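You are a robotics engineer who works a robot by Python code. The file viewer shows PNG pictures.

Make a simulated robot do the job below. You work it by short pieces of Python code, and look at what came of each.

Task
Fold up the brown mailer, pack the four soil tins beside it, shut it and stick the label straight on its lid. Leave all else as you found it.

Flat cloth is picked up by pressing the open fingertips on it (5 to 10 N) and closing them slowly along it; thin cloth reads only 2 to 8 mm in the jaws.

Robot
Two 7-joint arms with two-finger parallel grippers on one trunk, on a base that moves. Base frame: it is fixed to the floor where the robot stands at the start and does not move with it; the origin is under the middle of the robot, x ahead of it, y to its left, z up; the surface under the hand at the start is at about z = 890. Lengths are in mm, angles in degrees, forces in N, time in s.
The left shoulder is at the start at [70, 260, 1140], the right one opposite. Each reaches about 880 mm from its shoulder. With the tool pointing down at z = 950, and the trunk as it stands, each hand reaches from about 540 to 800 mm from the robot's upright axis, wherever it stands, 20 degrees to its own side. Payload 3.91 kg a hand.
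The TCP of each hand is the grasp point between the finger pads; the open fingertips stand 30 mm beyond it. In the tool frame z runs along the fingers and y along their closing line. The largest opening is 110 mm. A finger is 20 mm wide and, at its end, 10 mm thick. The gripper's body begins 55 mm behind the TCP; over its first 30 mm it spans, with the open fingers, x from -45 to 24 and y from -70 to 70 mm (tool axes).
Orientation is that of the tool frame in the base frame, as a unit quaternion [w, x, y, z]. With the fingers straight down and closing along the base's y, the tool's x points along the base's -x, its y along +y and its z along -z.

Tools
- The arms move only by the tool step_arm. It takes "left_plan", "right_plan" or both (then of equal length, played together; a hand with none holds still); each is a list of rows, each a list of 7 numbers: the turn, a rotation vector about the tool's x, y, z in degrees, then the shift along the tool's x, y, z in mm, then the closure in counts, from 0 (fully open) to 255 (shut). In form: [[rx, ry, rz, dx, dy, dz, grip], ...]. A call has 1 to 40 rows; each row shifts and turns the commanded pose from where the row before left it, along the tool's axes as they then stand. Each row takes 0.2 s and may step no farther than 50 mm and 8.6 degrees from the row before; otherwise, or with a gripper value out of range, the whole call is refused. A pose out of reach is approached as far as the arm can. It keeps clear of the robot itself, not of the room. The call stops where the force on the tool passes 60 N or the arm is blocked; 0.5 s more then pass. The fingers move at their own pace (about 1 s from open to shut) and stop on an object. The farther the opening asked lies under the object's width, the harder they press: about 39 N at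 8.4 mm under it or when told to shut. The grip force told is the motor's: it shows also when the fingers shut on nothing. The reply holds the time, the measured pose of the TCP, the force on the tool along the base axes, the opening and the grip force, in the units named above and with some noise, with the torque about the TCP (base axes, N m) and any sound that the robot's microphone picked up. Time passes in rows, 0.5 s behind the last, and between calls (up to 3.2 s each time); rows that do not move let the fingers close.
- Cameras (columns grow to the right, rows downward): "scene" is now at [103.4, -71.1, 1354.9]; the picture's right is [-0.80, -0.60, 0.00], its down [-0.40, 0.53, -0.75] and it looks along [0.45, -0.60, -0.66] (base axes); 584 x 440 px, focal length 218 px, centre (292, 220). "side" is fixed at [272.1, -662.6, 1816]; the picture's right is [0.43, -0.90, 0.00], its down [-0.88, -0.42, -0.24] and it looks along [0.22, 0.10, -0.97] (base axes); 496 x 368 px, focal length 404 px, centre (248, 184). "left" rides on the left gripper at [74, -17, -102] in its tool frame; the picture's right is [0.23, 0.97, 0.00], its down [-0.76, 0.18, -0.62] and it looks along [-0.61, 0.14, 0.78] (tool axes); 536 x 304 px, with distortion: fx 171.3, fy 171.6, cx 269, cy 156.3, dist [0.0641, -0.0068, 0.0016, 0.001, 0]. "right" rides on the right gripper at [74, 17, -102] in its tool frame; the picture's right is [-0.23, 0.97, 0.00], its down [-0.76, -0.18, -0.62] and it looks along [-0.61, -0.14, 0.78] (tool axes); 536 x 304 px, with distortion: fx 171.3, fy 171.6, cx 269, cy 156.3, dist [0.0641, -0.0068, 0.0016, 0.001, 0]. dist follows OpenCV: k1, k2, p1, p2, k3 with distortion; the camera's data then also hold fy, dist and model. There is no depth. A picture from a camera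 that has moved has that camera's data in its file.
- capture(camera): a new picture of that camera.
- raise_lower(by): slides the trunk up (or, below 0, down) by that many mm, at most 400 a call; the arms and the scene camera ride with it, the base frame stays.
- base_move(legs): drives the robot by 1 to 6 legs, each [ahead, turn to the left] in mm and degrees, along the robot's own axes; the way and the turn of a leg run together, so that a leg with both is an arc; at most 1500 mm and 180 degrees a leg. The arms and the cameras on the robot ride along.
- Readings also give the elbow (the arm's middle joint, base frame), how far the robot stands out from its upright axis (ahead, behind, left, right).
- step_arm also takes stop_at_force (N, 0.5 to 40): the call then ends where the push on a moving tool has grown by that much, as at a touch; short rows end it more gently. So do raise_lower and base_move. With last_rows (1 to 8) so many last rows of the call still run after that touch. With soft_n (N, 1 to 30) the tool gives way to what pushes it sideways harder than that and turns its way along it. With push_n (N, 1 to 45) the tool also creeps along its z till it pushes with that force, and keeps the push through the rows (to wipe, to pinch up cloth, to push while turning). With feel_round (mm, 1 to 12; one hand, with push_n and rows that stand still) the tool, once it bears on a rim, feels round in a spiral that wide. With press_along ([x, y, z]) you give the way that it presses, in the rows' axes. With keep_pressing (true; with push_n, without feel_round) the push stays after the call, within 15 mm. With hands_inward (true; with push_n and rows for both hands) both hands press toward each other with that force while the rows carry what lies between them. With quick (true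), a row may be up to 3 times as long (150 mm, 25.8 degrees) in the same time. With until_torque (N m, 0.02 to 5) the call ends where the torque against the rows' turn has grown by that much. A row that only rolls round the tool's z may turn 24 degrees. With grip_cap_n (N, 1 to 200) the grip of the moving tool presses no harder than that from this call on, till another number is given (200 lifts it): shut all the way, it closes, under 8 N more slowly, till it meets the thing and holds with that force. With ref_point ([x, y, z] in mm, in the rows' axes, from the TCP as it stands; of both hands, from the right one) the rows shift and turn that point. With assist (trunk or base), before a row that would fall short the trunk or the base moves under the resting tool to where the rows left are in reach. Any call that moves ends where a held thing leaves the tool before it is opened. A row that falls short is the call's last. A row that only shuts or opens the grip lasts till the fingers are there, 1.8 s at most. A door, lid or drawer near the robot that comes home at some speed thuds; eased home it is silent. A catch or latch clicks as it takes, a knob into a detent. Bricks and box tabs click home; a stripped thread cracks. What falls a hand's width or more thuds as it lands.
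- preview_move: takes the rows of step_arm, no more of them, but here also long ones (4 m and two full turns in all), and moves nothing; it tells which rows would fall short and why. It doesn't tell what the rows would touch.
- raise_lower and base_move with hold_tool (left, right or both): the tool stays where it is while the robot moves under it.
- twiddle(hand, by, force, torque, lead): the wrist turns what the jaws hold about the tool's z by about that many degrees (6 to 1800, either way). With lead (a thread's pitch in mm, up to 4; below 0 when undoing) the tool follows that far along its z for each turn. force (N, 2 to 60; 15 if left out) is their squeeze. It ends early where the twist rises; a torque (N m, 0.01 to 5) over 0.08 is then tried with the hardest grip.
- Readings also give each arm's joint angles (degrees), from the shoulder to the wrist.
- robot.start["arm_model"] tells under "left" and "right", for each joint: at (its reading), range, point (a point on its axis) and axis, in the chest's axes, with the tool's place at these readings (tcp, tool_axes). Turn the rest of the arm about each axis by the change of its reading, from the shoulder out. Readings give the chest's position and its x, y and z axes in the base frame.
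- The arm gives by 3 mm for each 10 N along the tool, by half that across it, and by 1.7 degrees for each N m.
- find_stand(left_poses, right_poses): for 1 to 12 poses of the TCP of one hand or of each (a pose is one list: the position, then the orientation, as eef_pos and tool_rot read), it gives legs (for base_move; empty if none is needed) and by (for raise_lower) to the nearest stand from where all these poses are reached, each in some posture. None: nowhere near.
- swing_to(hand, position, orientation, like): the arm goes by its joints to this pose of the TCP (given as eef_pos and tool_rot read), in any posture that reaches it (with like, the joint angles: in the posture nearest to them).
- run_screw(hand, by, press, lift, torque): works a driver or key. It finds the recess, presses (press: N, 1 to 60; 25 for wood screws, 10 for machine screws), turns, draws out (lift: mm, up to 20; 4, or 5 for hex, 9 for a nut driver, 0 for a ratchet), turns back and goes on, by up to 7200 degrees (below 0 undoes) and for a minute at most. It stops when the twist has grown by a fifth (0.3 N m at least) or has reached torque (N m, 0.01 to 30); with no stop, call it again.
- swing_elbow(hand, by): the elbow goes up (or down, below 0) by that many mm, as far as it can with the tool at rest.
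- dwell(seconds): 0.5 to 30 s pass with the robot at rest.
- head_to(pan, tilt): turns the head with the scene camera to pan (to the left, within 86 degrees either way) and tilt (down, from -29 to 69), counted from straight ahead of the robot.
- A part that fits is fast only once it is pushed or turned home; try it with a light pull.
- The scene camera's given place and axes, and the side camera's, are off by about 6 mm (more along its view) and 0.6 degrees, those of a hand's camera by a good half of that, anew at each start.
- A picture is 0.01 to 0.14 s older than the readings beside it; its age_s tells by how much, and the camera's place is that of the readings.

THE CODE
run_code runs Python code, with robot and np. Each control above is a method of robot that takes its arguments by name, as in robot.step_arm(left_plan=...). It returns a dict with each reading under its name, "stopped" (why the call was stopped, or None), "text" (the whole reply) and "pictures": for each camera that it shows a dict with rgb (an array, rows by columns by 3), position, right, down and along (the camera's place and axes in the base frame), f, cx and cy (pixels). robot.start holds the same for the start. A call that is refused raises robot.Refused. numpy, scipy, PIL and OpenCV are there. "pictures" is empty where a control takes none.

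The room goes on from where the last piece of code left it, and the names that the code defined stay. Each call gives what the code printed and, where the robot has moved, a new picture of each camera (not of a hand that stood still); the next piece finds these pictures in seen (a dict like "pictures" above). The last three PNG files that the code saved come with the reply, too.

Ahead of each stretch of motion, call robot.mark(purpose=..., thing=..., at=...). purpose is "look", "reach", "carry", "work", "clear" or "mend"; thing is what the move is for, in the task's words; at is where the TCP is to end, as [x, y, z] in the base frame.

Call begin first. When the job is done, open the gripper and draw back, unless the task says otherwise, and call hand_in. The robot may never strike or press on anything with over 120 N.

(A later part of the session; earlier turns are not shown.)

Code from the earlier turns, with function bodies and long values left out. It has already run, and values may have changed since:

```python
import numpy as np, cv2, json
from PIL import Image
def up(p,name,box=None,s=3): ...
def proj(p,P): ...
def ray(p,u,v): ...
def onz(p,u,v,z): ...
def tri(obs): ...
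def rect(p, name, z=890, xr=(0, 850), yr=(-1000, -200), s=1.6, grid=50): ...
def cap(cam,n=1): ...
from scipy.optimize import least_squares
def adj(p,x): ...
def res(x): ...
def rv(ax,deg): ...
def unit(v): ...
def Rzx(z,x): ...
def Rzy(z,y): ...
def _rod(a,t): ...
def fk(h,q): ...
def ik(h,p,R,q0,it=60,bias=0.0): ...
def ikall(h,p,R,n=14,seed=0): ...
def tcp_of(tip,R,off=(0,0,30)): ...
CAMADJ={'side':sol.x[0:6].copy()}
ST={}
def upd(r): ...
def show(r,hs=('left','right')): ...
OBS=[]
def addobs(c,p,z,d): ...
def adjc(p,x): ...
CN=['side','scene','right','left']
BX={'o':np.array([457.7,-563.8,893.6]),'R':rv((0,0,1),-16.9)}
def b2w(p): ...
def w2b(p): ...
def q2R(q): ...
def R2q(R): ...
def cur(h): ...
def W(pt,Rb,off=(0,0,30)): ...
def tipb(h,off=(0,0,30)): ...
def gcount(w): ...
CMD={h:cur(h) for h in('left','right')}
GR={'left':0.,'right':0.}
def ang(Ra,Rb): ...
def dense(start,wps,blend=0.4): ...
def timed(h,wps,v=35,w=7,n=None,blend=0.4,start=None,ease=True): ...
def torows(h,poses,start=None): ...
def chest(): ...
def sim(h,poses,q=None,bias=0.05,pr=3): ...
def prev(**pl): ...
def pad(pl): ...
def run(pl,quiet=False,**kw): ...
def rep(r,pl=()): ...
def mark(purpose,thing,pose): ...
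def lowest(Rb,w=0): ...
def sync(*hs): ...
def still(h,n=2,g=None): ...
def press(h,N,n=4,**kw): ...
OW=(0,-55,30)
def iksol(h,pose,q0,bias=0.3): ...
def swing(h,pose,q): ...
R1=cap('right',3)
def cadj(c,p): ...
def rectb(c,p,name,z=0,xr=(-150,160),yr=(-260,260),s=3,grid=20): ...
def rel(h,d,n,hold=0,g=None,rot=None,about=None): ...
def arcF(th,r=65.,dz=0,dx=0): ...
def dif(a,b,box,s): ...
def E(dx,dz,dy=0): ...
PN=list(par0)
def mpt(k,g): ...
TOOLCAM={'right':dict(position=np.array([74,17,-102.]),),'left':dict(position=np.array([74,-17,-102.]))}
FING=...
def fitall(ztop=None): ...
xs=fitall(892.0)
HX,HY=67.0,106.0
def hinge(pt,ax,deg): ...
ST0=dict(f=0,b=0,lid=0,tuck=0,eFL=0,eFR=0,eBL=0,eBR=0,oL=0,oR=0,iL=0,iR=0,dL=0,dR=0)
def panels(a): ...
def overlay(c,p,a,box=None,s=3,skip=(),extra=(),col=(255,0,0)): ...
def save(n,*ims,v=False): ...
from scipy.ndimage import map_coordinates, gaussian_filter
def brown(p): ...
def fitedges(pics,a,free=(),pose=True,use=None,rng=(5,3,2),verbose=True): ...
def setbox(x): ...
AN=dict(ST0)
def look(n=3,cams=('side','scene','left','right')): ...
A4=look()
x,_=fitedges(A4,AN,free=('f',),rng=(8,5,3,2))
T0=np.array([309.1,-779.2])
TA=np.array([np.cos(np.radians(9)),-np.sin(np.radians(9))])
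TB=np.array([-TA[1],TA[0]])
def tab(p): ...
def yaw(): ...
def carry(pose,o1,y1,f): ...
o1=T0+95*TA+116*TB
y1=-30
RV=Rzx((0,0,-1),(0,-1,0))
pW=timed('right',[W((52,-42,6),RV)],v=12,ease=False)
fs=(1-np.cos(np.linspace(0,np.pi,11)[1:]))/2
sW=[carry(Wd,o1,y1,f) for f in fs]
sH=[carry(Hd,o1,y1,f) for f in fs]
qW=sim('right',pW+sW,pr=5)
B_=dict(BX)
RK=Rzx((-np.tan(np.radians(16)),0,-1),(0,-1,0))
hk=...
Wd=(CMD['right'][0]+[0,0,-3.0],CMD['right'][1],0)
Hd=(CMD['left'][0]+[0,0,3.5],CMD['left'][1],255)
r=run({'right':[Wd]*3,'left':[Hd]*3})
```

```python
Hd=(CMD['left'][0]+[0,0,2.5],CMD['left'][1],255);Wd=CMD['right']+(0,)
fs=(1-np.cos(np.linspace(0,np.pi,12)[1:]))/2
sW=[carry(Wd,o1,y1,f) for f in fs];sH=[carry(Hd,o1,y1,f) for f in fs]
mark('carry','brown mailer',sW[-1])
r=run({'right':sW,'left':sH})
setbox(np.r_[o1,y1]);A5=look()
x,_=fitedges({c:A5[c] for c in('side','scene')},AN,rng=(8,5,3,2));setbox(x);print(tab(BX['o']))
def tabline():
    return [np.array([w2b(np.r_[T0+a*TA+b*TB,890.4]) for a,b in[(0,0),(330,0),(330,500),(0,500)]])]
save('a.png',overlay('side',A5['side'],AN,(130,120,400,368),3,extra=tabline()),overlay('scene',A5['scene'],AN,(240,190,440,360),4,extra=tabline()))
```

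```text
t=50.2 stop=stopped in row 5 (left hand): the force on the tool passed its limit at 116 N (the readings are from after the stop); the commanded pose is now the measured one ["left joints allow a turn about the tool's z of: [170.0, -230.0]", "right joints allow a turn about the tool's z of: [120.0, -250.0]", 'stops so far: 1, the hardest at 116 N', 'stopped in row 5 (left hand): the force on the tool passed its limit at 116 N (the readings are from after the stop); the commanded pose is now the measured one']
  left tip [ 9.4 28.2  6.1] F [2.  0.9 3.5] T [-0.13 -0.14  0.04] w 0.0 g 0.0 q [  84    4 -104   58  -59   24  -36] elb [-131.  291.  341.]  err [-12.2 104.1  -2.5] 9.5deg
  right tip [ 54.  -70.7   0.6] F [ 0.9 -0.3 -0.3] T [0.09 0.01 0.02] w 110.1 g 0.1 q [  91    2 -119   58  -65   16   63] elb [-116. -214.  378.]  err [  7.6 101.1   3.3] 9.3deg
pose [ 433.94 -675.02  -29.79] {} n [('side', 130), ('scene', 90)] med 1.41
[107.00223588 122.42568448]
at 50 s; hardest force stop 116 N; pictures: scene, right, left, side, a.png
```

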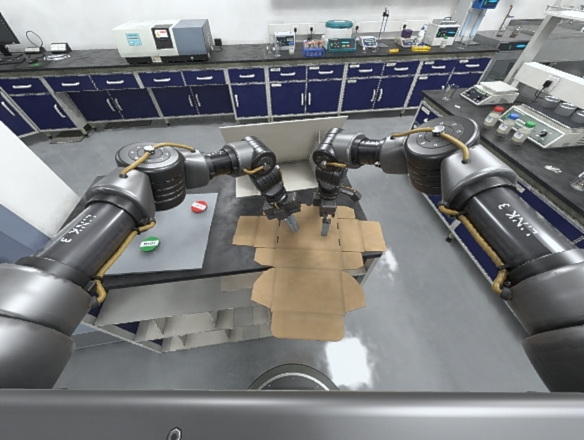

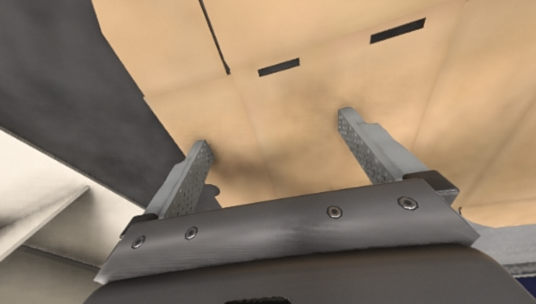

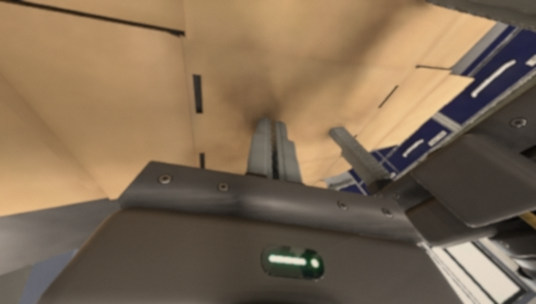

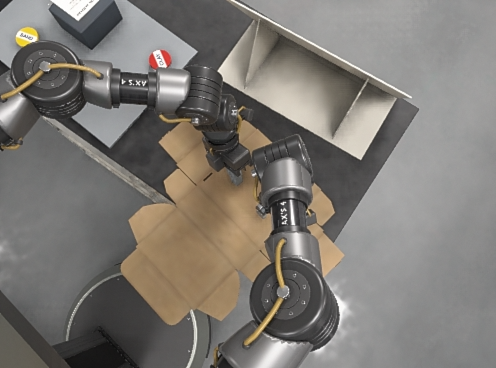

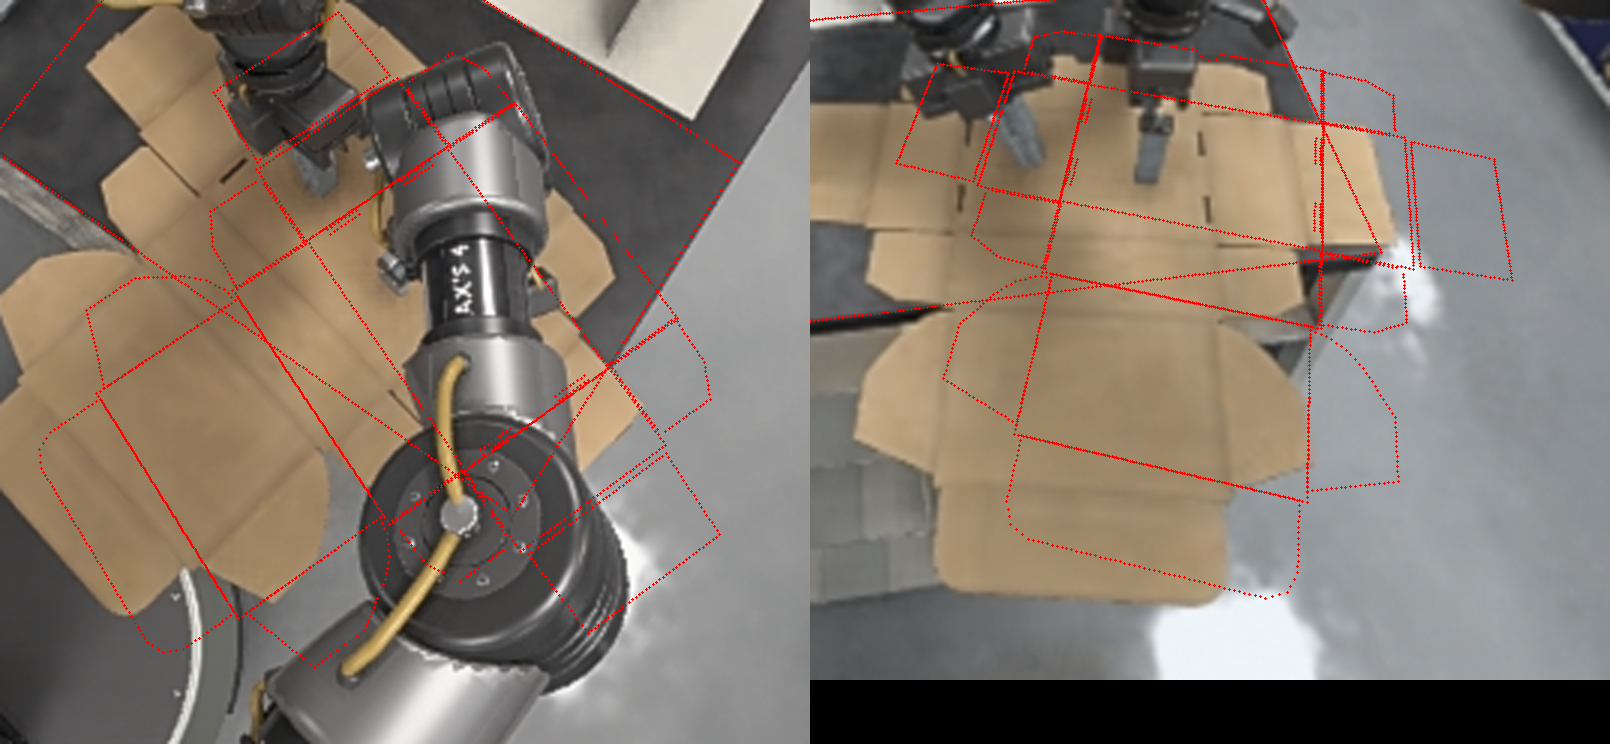

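```python
setbox([452,-578,-18.6])
x,_=fitedges({c:A5[c] for c in('side','scene')},AN,rng=(8,5,3,2));setbox(x);print(tab(BX['o']))
save('a.png',overlay('side',A5['side'],AN,(110,100,380,348),3),overlay('scene',A5['scene'],AN,(210,190,410,360),4))
save('b.png',overlay('left',A5['left'],None,(220,90,330,200),7),overlay('left',A4['left'],None,(220,90,330,200),7))
save('c.png',overlay('right',A5['right'],AN,(0,0,536,230),3))
print(r['text'])
for h in('left','right'):print(tipb(h))
```

```text
pose [ 452.67 -579.88  -19.71] {} n [('side', 242), ('scene', 262)] med 0.59
[110.62534825 219.32582397]
t: 50.2
left_eef_pos: [480.6, -530.9, 925.2]
left_tool_rot: [0.197, 0.958, -0.178, -0.108]
left_ft_force: [2.2, 0.2, 3.5]
left_wrist_torque: [-0.17, -0.09, 0.04]
left_gripper_width: 0.0
left_gripper_force: 0.0
left_joint angles: [83.9, 4.2, -104.4, 57.5, -59.4, 24.3, -35.8]
left_elbow: [422.3, -247.6, 1233.2]
right_eef_pos: [483.3, -649.0, 922.7]
right_tool_rot: [-0.001, -0.569, 0.823, 0.0]
right_ft_force: [0.7, -0.6, -0.3]
right_wrist_torque: [0.09, -0.02, 0.02]
right_gripper_width: 110.1
right_gripper_force: 0.1
right_joint angles: [91.2, 2.0, -119.3, 58.0, -65.1, 16.1, 62.7]
right_elbow: [276.3, -731.5, 1270.3]
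left joints allow a turn about the tool's z of: [170.0, -230.0]
right joints allow a turn about the tool's z of: [120.0, -250.0]
trunk travel left (down, up): [-790.0, 150.0]
robot x, y, heading: [-76.8, -362.2, -17.3]
stands out: [705.0, 284.0, 337.0, 330.0]
chest position: [-81.9, -361.4, 1280.1]
chest axes: [[0.9548, -0.2972, 0.0008], [0.2972, 0.9548, -0.0002], [-0.0007, 0.0004, 1.0]]
head pan, tilt: [0.0, 49.9]
stops so far: 1, the hardest at 116 N
stopped in row 5 (left hand): the force on the tool passed its limit at 116 N (the readings are from after the stop); the commanded pose is now the measured one
[ 5.37589577 43.15043417  6.14578603]
[ 52.1089127  -54.78966713   0.6172267 ]
at 50 s; pictures: a.png, b.png, c.png
```

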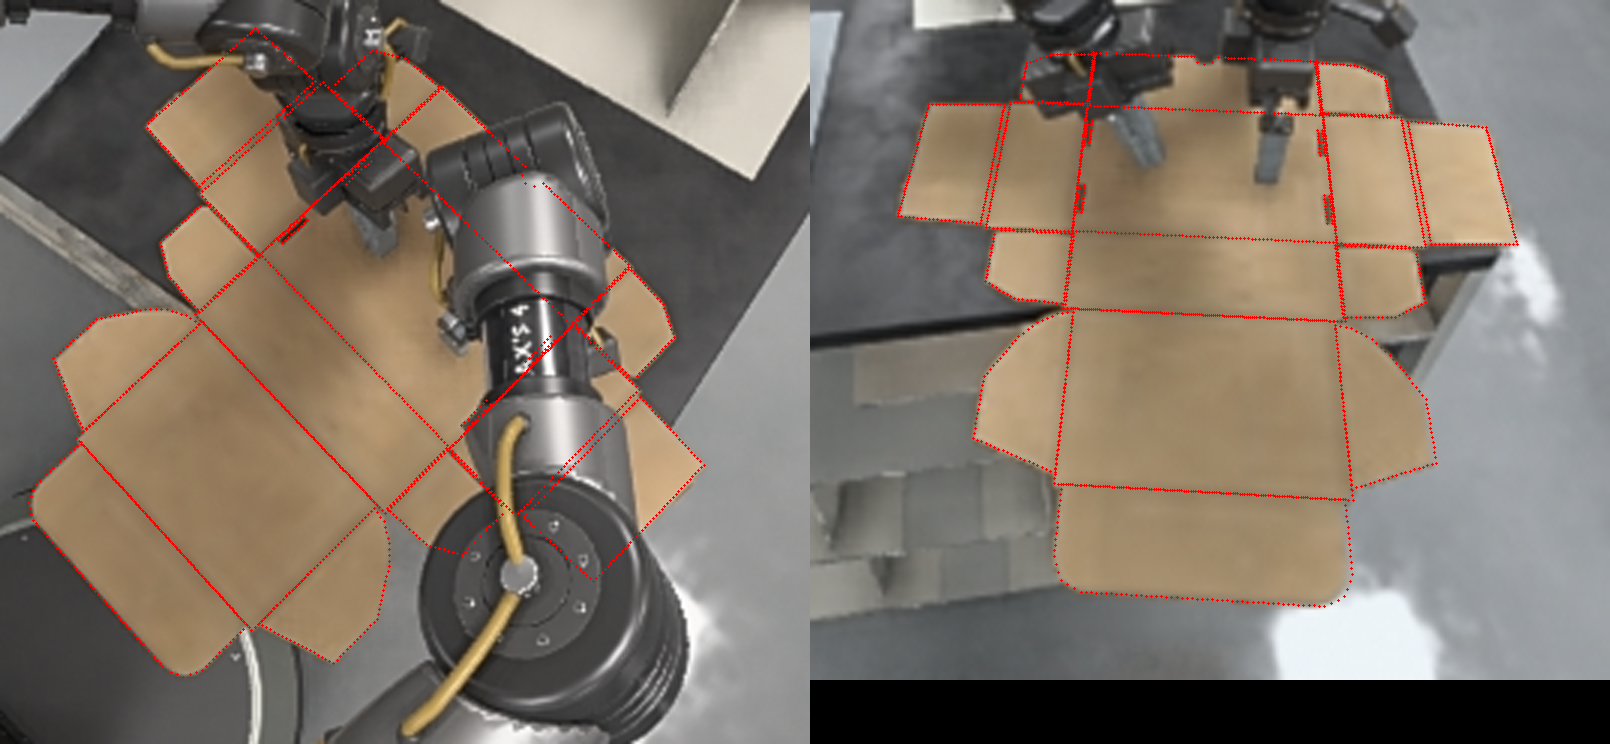

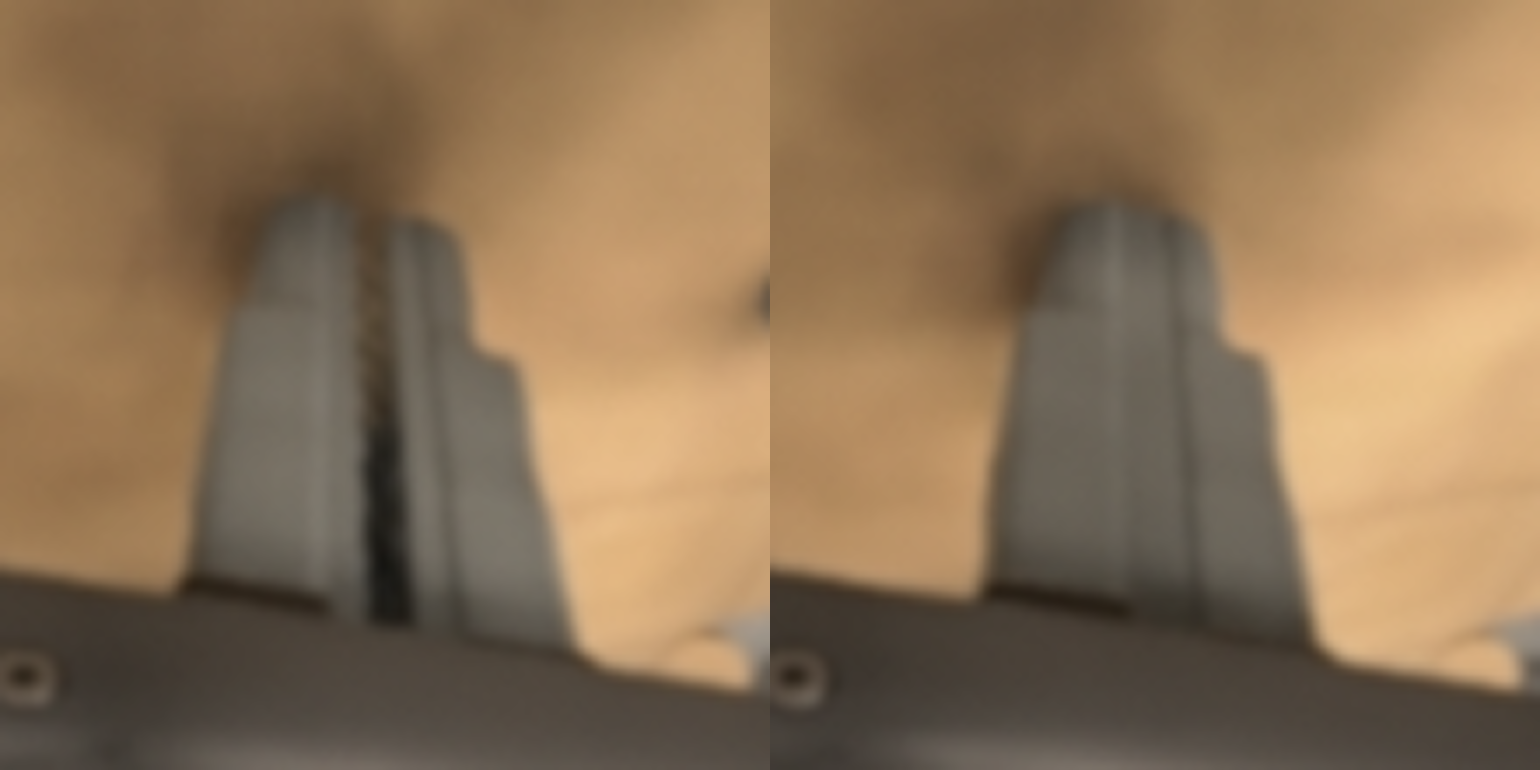

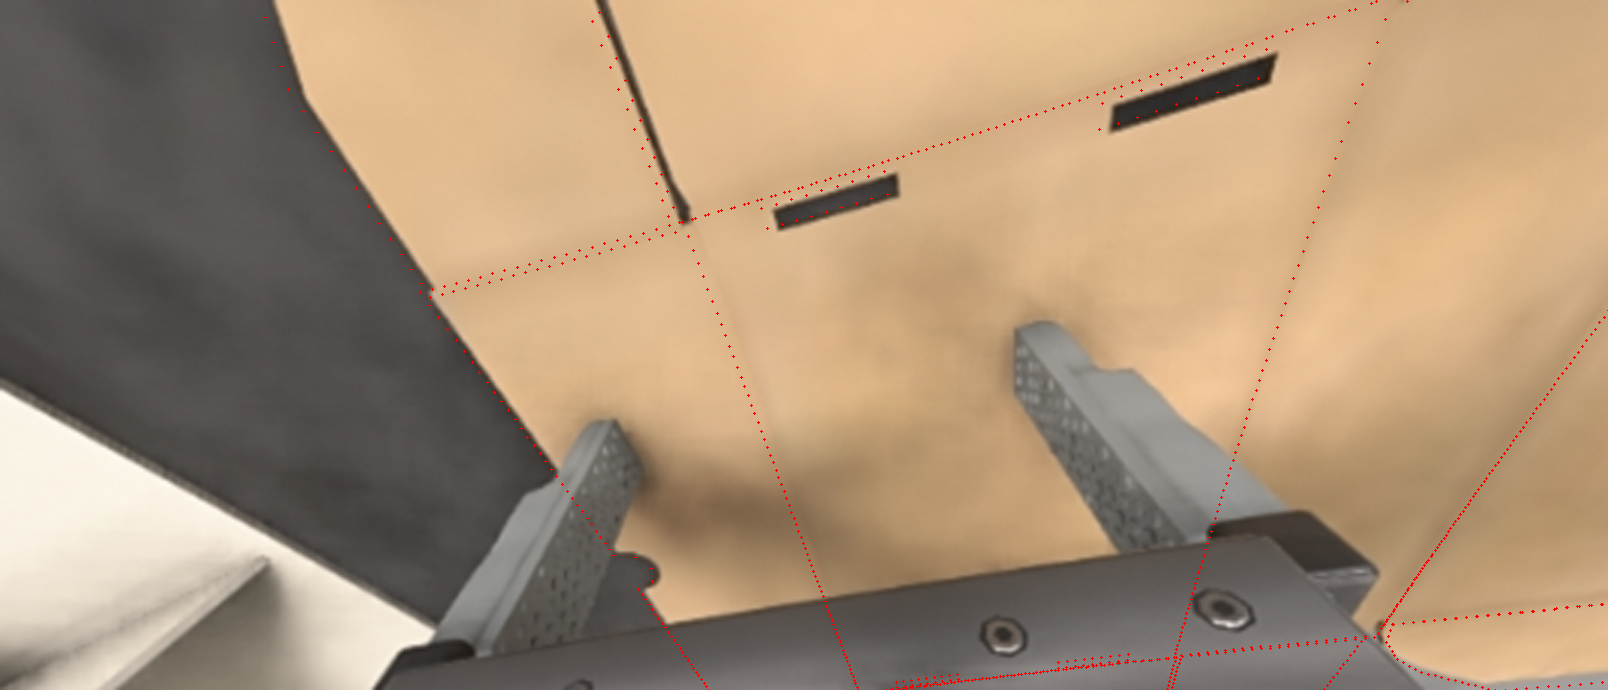

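```python
sync('left','right');GR['left']=245
Hup=(CMD['left'][0]+[0,0,35],CMD['left'][1],150);Wd=(CMD['right'][0]+[0,0,-2.6],CMD['right'][1],0)
mark('mend','brown mailer',carry(Wd,o1,y1,1))
pl=timed('left',[Hup],n=5)
r=run({'left':pl+[pl[-1]]*2,'right':timed('right',[Wd],n=4)},stop_at_force=12)
```

```text
t=53.2 stop=None ["left joints allow a turn about the tool's z of: [170.0, -220.0]", "right joints allow a turn about the tool's z of: [120.0, -250.0]", 'stops so far: 1, the hardest at 116 N']
  left tip [ 5.9 42.3 38.6] F [ 0.1  0.3 -0.2] T [0.01 0.   0.  ] w 45.0 g 0.1 q [  87    5 -102   60  -62   25  -34] elb [-140.  307.  356.]  err [ 0.6 -0.7 -2.6] 0.2deg
  right tip [ 50.6 -52.    0.9] F [-1.  -0.6  9.1] T [-0.02  0.02 -0.05] w 110.0 g 0.1 q [  91    2 -119   58  -65   16   63] elb [-118. -200.  379.]  err [-1.5  2.7  2.9] 0.2deg
at 53 s; pictures: scene, left, side
```

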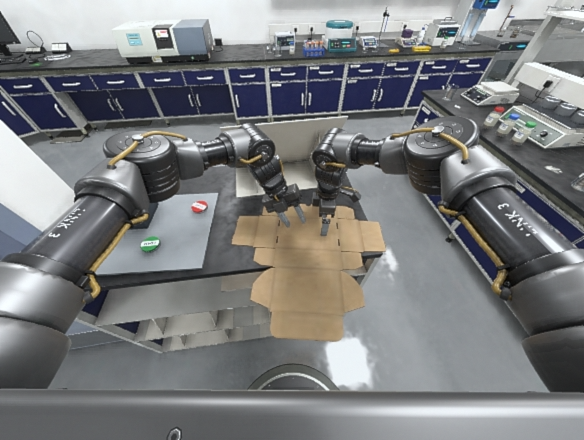

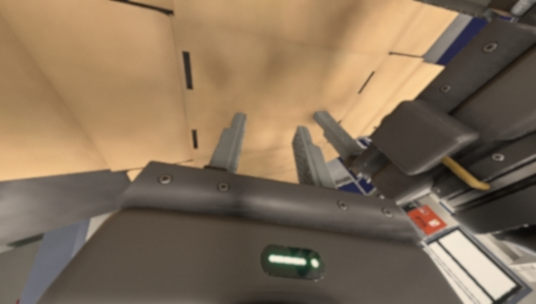

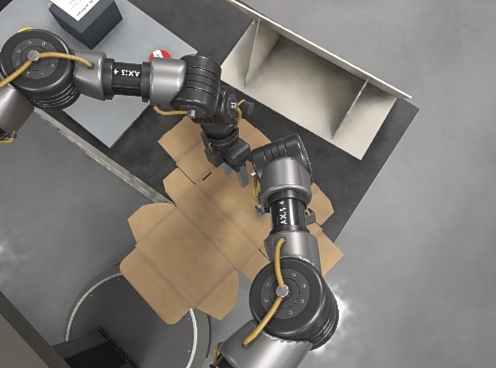

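```python
Wd=(CMD['right'][0]+[0,0,0.7],CMD['right'][1],0)
wt=np.r_[0.1,0.3,0.5,0.7,np.ones(19),0.6,0.3];fs=np.cumsum(wt)/wt.sum()
sW=[carry(Wd,o1,y1,f) for f in fs]
mark('carry','brown mailer',sW[-1])
w0=cur('right')[0]
r=run({'right':sW},stop_at_force=9)
f=np.linalg.norm(cur('right')[0]-w0)/np.linalg.norm(sW[-1][0]-w0);print(f)
setbox(np.r_[BX['o'][:2]+f*(o1-BX['o'][:2]),yaw()+f*(y1-yaw())]);A5=look()
x,_=fitedges({c:A5[c] for c in('side','scene')},AN,rng=(8,8,5,3,2));setbox(x);print(tab(BX['o']))
save('a.png',overlay('side',A5['side'],AN,(130,120,400,368),3,extra=tabline()),overlay('scene',A5['scene'],AN,(240,190,440,360),4,extra=tabline()))
```

```text
t=54.9 stop=stopped in row 6 (right hand): the force on the tool changed by as much as was asked; the commanded pose now lies on the row's line, as far along as the tool got ["right joints allow a turn about the tool's z of: [120.0, -250.0]", 'stops so far: 1, the hardest at 116 N', "stopped in row 6 (right hand): the force on the tool changed by as much as was asked; the commanded pose now lies on the row's line, as far along as the tool got"]
  left tip [ 6.1 41.9 39. ] F [ 0.   0.5 -0.2] T [ 0.02 -0.02  0.02] w 45.0 g 0.1 q [  87    5 -102   60  -62   25  -34] elb [-140.  307.  356.] 
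  right tip [ 50.  -58.4   0.6] F [-1.1 -0.5  5.8] T [-0.14 -0.02  0.01] w 110.0 g 0.1 q [  91    3 -119   59  -65   15   63] elb [-118. -210.  381.]  err [  4.6 109.    1.9] 9.7deg
0.057259446382016806
pose [ 451.96 -582.76  -20.3 ] {} n [('side', 248), ('scene', 284)] med 0.57
[110.36949702 216.37118869]
at 55 s; pictures: scene, right, side, a.png
```

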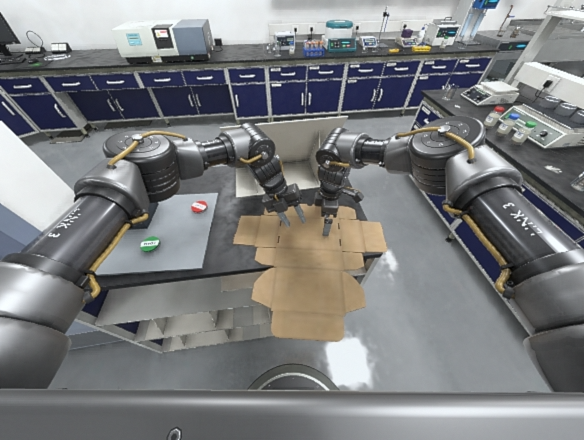

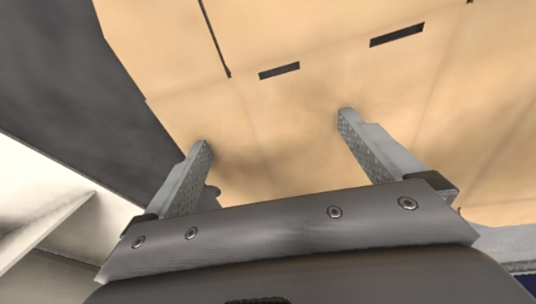

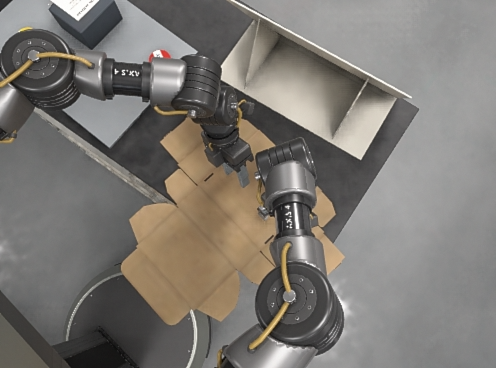

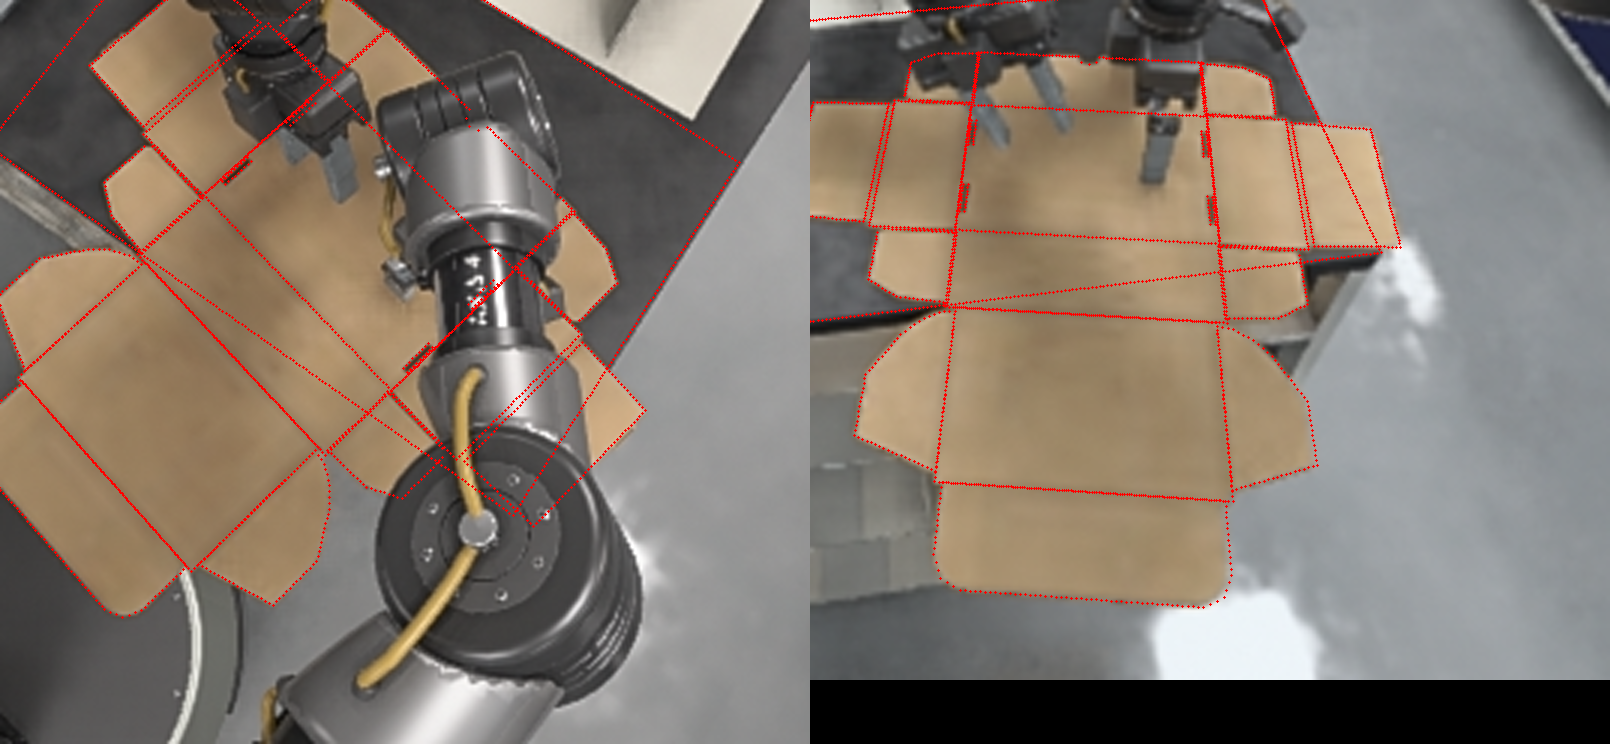

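```python
Wd=CMD['right']+(0,)
wt=np.r_[0.1,0.2,0.3,0.45,0.6,0.8,np.ones(20),0.6,0.3];fs=np.cumsum(wt)/wt.sum()
sW=[Wd,Wd]+[carry(Wd,o1,y1,f) for f in fs]
w0=cur('right')[0]
r=run({'right':sW},push_n=3,stop_at_force=12)
f=np.linalg.norm(cur('right')[0]-w0)/np.linalg.norm(sW[-1][0]-w0);print(f)
setbox(np.r_[BX['o'][:2]+f*(o1-BX['o'][:2]),yaw()+f*(y1-yaw())]);A5=look()
x,_=fitedges({c:A5[c] for c in('side','scene')},AN,rng=(8,8,5,3,2));setbox(x);print(tab(BX['o']))
save('a.png',overlay('side',A5['side'],AN,(130,120,400,368),3,extra=tabline()),overlay('scene',A5['scene'],AN,(240,190,440,360),4,extra=tabline()))
```

```text
t=61.2 stop=None ["right joints allow a turn about the tool's z of: [110.0, -250.0]", 'stops so far: 1, the hardest at 116 N']
  left tip [ 5.4 45.5 38.8] F [-0.7 -0.4 -0.2] T [-0.01  0.01  0.01] w 45.0 g 0.1 q [  87    5 -102   60  -62   25  -34] elb [-144.  310.  361.] 
  right tip [  44.7 -162.6   -0.2] F [-0.4  2.3  3.6] T [ 0.   -0.23  0.08] w 110.0 g 0.0 q [  91   19 -116   70  -66   10   67] elb [-121. -311.  384.]  err [-0.   1.7 -0.8] 0.6deg
0.9849163364372503
pose [ 413.49 -676.88  -26.79] {} n [('side', 113), ('scene', 184)] med 1.17
[ 87.09497652 117.39412296]
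at 61 s; pictures: scene, right, side, a.png
```

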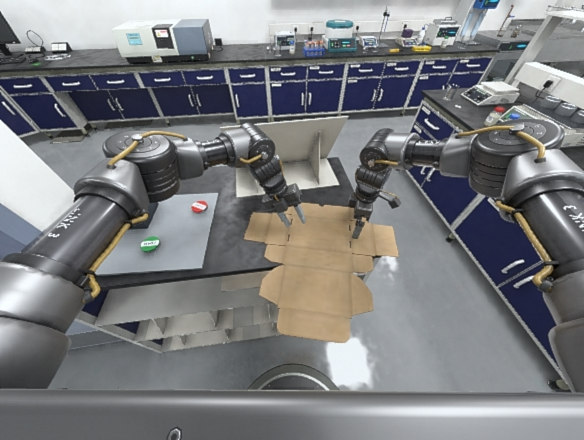

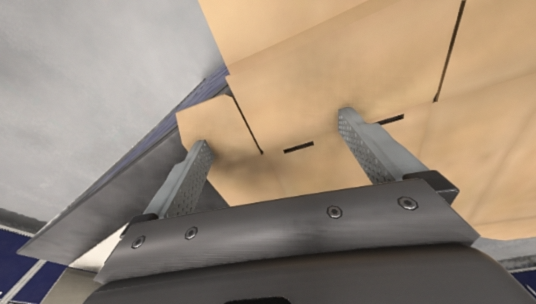

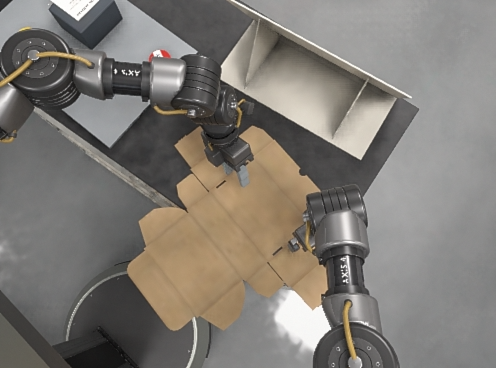

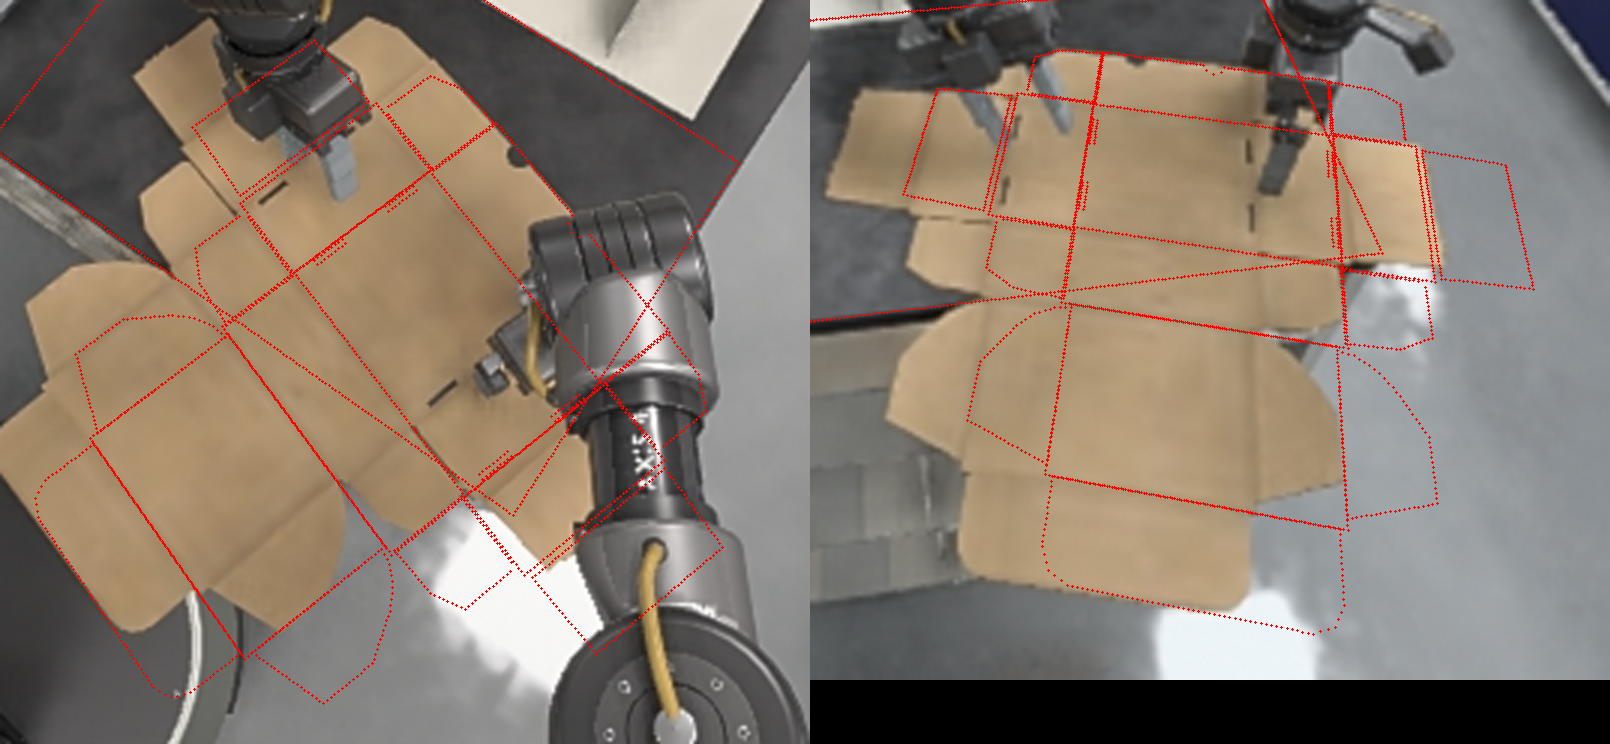

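```python
setbox([437,-624,-26.5])
x,_=fitedges({c:A5[c] for c in('side','scene')},AN,rng=(8,8,5,3,2));setbox(x);print(tab(BX['o']))
save('a.png',overlay('side',A5['side'],AN,(110,100,380,348),3,extra=tabline()),overlay('scene',A5['scene'],AN,(225,190,425,360),4,extra=tabline()))
def lidpose(a,yw=28,tip=(-197,-100),sg=-1):
    Rr=rv((0,1,0),a);h=np.array([-HX,0,0]);z=np.array([np.sin(np.radians(yw)),np.cos(np.radians(yw)),0])
    return h+Rr@(np.array([tip[0],tip[1],-0.75])-h),Rr@Rzx(z,(sg,0,0))
RH2=Rzx((-np.tan(np.radians(14)),0,-1),(1,0,0))
def hookR(ph): return Rzx((-np.tan(np.radians(ph)),0,-1),(0,-1,0))
KEY=[('H','left',(-3,40,0),RH2,(0,0,30),[88,5,-115,60,-68,25,-35]),
('hook','right',(123,-98,-28),hookR(25),OW,[90,5,-130,45,-70,45,55]),
('hook2','right',(110,-98,35),hookR(15),OW,[90,5,-130,45,-70,45,55]),
('hook3','right',(40,-98,40),hookR(0),(0,-20,30),[90,5,-130,45,-70,45,55])]
for a,q0 in((0,[0,47,-63,117,14,11,-67]),(35,[35,50,-70,130,-10,0,0]),(70,[70,50,-80,125,-30,0,40]),(110,[88,30,-95,70,-49,55,69])):
    KEY.append(('lid%d'%a,'right')+lidpose(a)+((0,0,30),q0))
for D in(520,480,450):
  for Hs in(385,460):
    out=[]
    for n,h,tip,R,off,q0 in KEY:
        q,e,m,P=ik(h,tcp_of(tip,R,off)+np.array([D,-40,-Hs]),R,q0,it=60,bias=0.3);out.append('%s %s e%.0f m%.0f'%(n,q.round().astype(int).tolist(),e,m))
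    print(D,Hs);print('   '+'\n   '.join(out))
```

```text
pose [ 441.69 -615.54  -24.27] {} n [('side', 271), ('scene', 292)] med 0.57
[105.3545883  182.38530082]
520 385
   H [91, -9, -119, 61, -69, 28, -19] e0 m14
   hook [91, -11, -147, 37, -46, 74, 63] e172 m0
   hook2 [98, 3, -126, 59, -71, 37, 55] e0 m13
   hook3 [98, 16, -114, 92, -67, 7, 76] e0 m17
   lid0 [-10, 53, -48, 116, 3, 23, 114] e0 m28
   lid35 [18, 68, -67, 135, 0, -2, 162] e0 m9
   lid70 [51, 65, -70, 130, -29, 6, -140] e0 m14
   lid110 [46, 33, -25, 90, -84, 16, 172] e364 m0
520 460
   H [80, -13, -119, 46, -70, 23, -28] e0 m10
   hook [81, -11, -147, 27, -29, 78, 75] e254 m0
   hook2 [88, 1, -124, 49, -72, 32, 50] e0 m12
   hook3 [87, 15, -112, 85, -67, -1, 70] e0 m17
   lid0 [-13, 43, -40, 100, -10, 33, 106] e0 m44
   lid35 [-2, 57, -45, 123, -12, 5, 153] e0 m19
   lid70 [48, 62, -80, 122, -20, 7, -151] e0 m21
   lid110 [41, 30, -24, 80, -84, 10, 172] e306 m0
480 385
   H [92, -5, -116, 75, -67, 22, -9] e0 m17
   hook [91, -5, -141, 46, -68, 55, 50] e0 m6
   hook2 [99, 9, -121, 75, -70, 30, 65] e0 m14
   hook3 [98, 17, -114, 102, -67, 3, 84] e0 m17
   lid0 [-12, 57, -57, 119, 10, 24, 111] e0 m25
   lid35 [14, 71, -73, 140, 6, -4, 156] e0 m4
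   lid70 [44, 68, -65, 137, -28, 2, -141] e0 m7
   lid110 [40, 37, -23, 101, -84, 19, 172] e366 m0
480 460
   H [81, -7, -115, 63, -69, 15, -18] e0 m15
   hook [81, -10, -147, 35, -57, 61, 54] e56 m0
   hook2 [89, 8, -119, 67, -70, 23, 60] e0 m14
   hook3 [87, 17, -112, 95, -67, -5, 78] e0 m17
   lid0 [-16, 47, -47, 103, -2, 34, 105] e0 m41
   lid35 [-1, 62, -57, 127, -1, 4, 150] e0 m17
   lid70 [39, 65, -74, 128, -21, 3, -154] e0 m16
   lid110 [34, 33, -23, 92, -84, 13, 172] e310 m0
450 385
   H [92, -4, -114, 83, -66, 19, -3] e0 m18
   hook [91, 2, -129, 59, -71, 42, 55] e0 m13
   hook2 [99, 12, -119, 85, -69, 26, 72] e0 m15
   hook3 [99, 18, -114, 110, -67, 1, 90] e0 m17
   lid0 [-13, 58, -62, 120, 15, 25, 108] e0 m24
   lid35 [10, 72, -74, 142, 10, -4, 150] e0 m2
   lid70 [38, 70, -62, 141, -28, -1, -142] e0 m3
   lid110 [36, 39, -22, 109, -84, 20, 172] e366 m0
450 460
   H [81, -5, -114, 73, -68, 12, -11] e0 m16
   hook [81, -3, -132, 44, -71, 42, 48] e0 m13
   hook2 [89, 11, -117, 78, -69, 19, 67] e0 m15
   hook3 [87, 18, -113, 103, -67, -8, 84] e0 m17
   lid0 [-17, 49, -52, 104, 4, 35, 104] e0 m40
   lid35 [-2, 64, -64, 129, 5, 4, 146] e0 m15
   lid70 [32, 67, -70, 132, -21, 0, -156] e0 m12
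   lid110 [30, 35, -21, 99, -84, 14, 172] e312 m0
at 61 s; pictures: a.png
```

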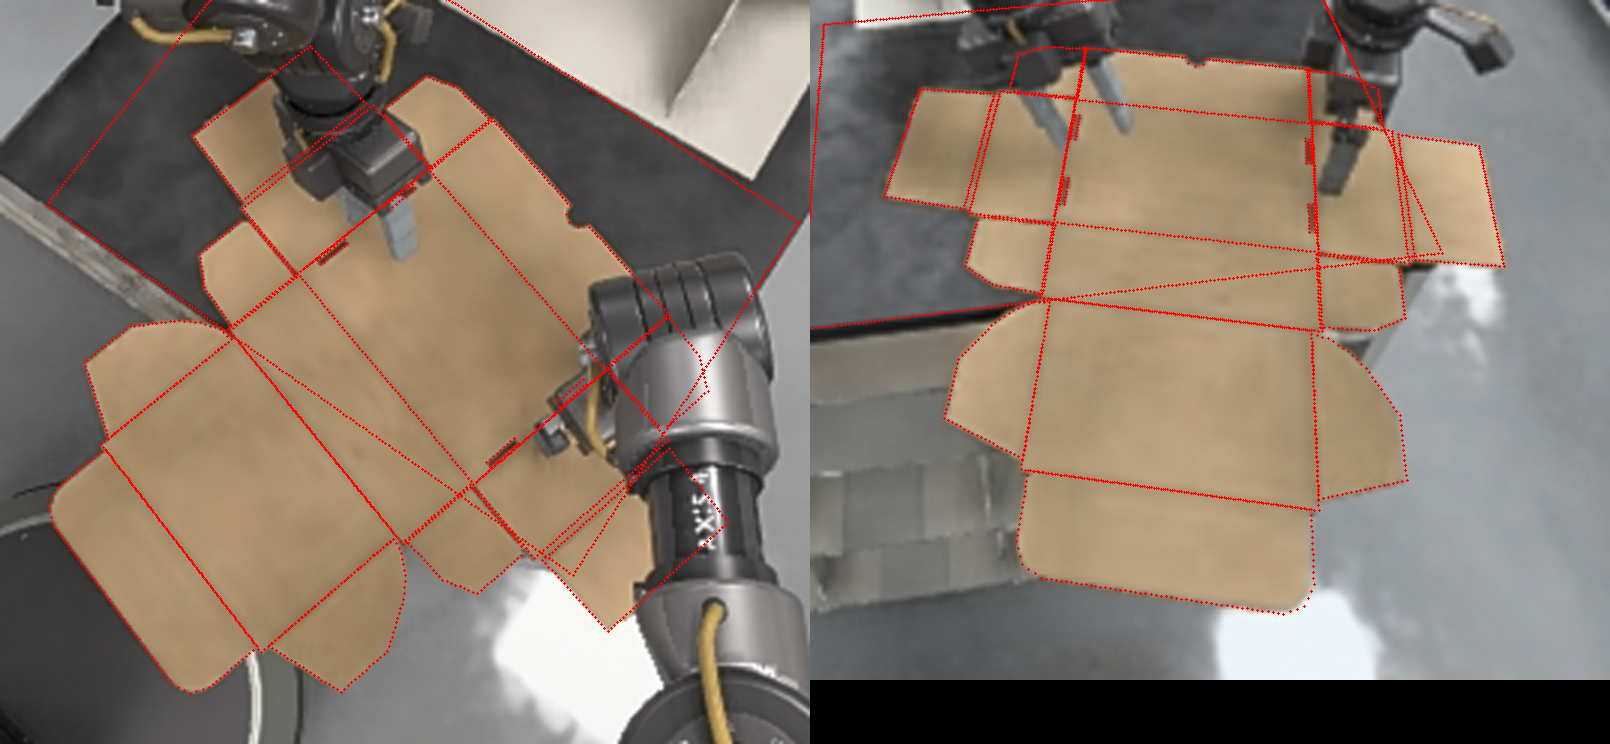

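```python
mark('clear','brown mailer',(CMD['right'][0]+[0,0,60],))
r=run({'right':timed('right',[(CMD['right'][0]+[0,0,60],CMD['right'][1])],v=20)},quiet=True)
mark('reach','brown mailer lid',W(*lidpose(0,sg=1)))
r=robot.base_move(legs=[[100,0],[14,-12.7]],hold_tool='left');upd(r);rep(r);sync('left','right')
print(ST['robot x, y, heading'],ST['chest position'])
tip,RL=lidpose(0,sg=1)
pre=W(tip-RL[:,2]*95,RL)
mid=W((-110,-330,120),Rzx((0.35,0.65,-0.7),(0.7,-0.6,0)))
pR=timed('right',[mid+(100,),pre+(gcount(34),)],v=30,w=7)
print(len(pR));q=sim('right',pR,pr=2);prev(right=pR);
print([w2b(p[0]+30*p[1][:,2]).round().tolist() for p in pR])
```

```text
t=68.4 stop=None ['stops so far: 1, the hardest at 116 N']
  left tip [-0.5 78.8 39.1] F [-0.4  0.6 -0.1] T [ 0.   -0.01  0.  ] w 45.0 g 0.1 q [ 82  34 -94 110 -60   1  -7] elb [-27. 432. 335.] 
  right tip [ 116.7 -248.6   62. ] F [-0.4  0.2  0.3] T [ 0.02 -0.05  0.  ] w 110.1 g 0.1 q [  97   20 -112   75  -73   12   69] elb [ -73. -381.  418.] 
[26.7, -395.8, -30.0] [27.8, -397.8, 1278.4]
22
0 [  98   22 -112   78  -71   11   70] err 0.0 marg 13 elbow [ -77. -389.  422.] wr [  97. -246.  359.]
2 [  99   32 -111   95  -66    3   66] err 0.0 marg 18 elbow [-109. -446.  427.] wr [  46. -282.  364.]
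4 [  99   43 -109  109  -61   -4   57] err 0.0 marg 23 elbow [-153. -502.  422.] wr [ -10. -326.  366.]
6 [  97   54 -106  119  -56   -8   44] err 0.0 marg 25 elbow [-209. -550.  408.] wr [ -64. -372.  362.]
8 [  93   66 -103  126  -51   -7   26] err 0.0 marg 18 elbow [-274. -587.  391.] wr [-116. -418.  353.]
10 [  88   77 -100  130  -43   -3    7] err 0.0 marg 14 elbow [-344. -608.  376.] wr [-169. -458.  335.]
12 [  79   86 -100  132  -30    3  -12] err 0.0 marg 12 elbow [-405. -616.  370.] wr [-222. -488.  303.]
14 [  66   90 -105  133  -11   10  -32] err 0.0 marg 11 elbow [-437. -616.  367.] wr [-275. -498.  246.]
16 [  51   85 -112  130   10   15  -47] err 0.0 marg 14 elbow [-421. -614.  340.] wr [-319. -482.  176.]
18 [  35   76 -113  125   27   23  -57] err 0.0 marg 19 elbow [-401. -602.  285.] wr [-358. -457.  106.]
20 [  23   68 -110  117   36   32  -62] err 0.0 marg 27 elbow [-399. -581.  227.] wr [-388. -431.   48.]
21 [  21   67 -108  116   36   34  -63] err 0.0 marg 28 elbow [-403. -576.  217.] wr [-393. -425.   38.]
every row is in reach
[[112.0, -251.0, 63.0], [100.0, -256.0, 66.0], [83.0, -262.0, 70.0], [66.0, -269.0, 74.0], [49.0, -276.0, 78.0], [31.0, -282.0, 83.0], [14.0, -288.0, 87.0], [-4.0, -295.0, 92.0], [-22.0, -301.0, 97.0], [-41.0, -305.0, 100.0], [-60.0, -308.0, 103.0], [-80.0, -309.0, 103.0], [-101.0, -306.0, 101.0], [-122.0, -299.0, 95.0], [-144.0, -286.0, 84.0], [-162.0, -270.0, 71.0], [-177.0, -252.0, 56.0], [-193.0, -235.0, 42.0], [-209.0, -218.0, 28.0], [-225.0, -201.0, 13.0], [-237.0, -189.0, 4.0], [-242.0, -184.0, -1.0]]
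at 68 s; pictures: scene, right, side
```

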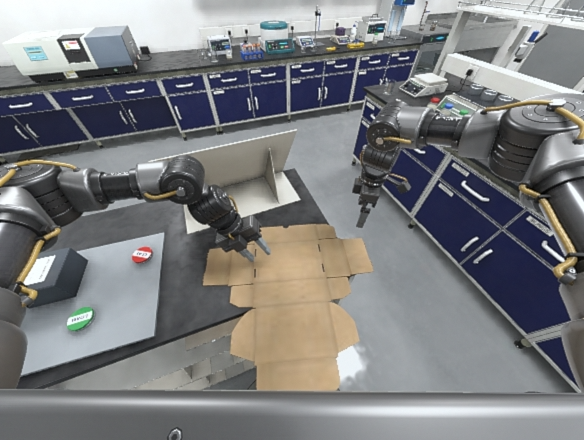

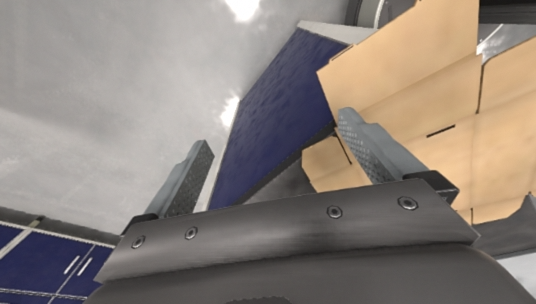

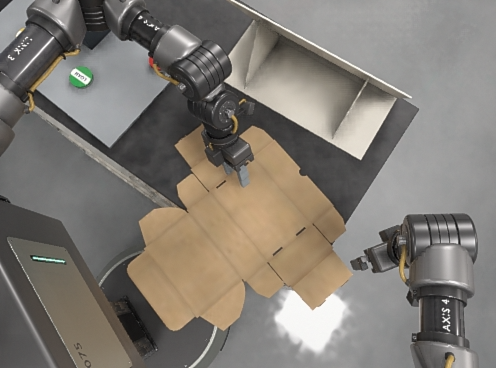

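```python
pre=W(tip-RL[:,2]*85,RL)
mid=W((-120,-340,70),Rzx((0.35,0.72,-0.6),(0.75,-0.55,0)))
pR=timed('right',[mid+(100,),pre+(gcount(34),)],v=32,w=7.5)
grip=W(tip,RL)+(200,)
B_=dict(BX);setbox(np.r_[o1,y1])
fold=[W(*lidpose(a,sg=1))+(250,) for a in range(0,121,15)]
BX.update(B_)
print(len(pR));q=sim('right',pR+[grip]+fold,pr=2);prev(right=pR+[grip]+fold);
```

```text
21
0 [  97   23 -112   79  -71   10   70] err 0.0 marg 13 elbow [ -77. -390.  421.] wr [  96. -247.  358.]
2 [  98   33 -111   95  -65    2   66] err 0.0 marg 19 elbow [-111. -451.  421.] wr [  43. -287.  356.]
4 [  96   45 -109  109  -58   -7   55] err 0.0 marg 26 elbow [-161. -511.  407.] wr [ -16. -338.  346.]
6 [  92   57 -106  119  -51  -11   37] err 0.0 marg 25 elbow [-224. -560.  385.] wr [ -73. -390.  330.]
8 [  85   69 -103  124  -42   -9   16] err 0.0 marg 20 elbow [-295. -594.  366.] wr [-129. -440.  308.]
10 [  77   79 -101  126  -31   -1   -5] err 0.0 marg 18 elbow [-362. -611.  358.] wr [-183. -481.  282.]
12 [  68   86 -102  126  -18    9  -25] err 0.0 marg 18 elbow [-409. -616.  358.] wr [-234. -507.  246.]
14 [  55   87 -106  125    0   18  -42] err 0.0 marg 19 elbow [-422. -615.  349.] wr [-287. -508.  192.]
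16 [  40   80 -109  124   18   22  -52] err 0.0 marg 20 elbow [-406. -608.  308.] wr [-330. -478.  129.]
18 [  27   71 -108  120   31   28  -60] err 0.0 marg 24 elbow [-398. -589.  245.] wr [-369. -440.   67.]
20 [  19   66 -105  116   34   33  -63] err 0.0 marg 28 elbow [-403. -573.  211.] wr [-387. -418.   37.]
22 [ 17  60 -99 118  36  24 -64] err 0.0 marg 26 elbow [-398. -555.  181.] wr [-372. -381.   27.]
24 [ 27  71 -95 137  18   1 -33] err 0.0 marg 7 elbow [-391. -591.  251.] wr [-329. -397.  135.]
26 [ 50  73 -86 139 -12  -2  22] err 0.0 marg 5 elbow [-348. -599.  298.] wr [-228. -409.  231.]
28 [ 65  63 -81 123 -32  18  59] err 0.0 marg 21 elbow [-275. -578.  309.] wr [-116. -410.  279.]
30 [ 70  50 -83  95 -45  43  73] err 0.0 marg 39 elbow [-196. -529.  299.] wr [  -1. -405.  262.]
every row is in reach
at 68 s; pictures: scene, side
```

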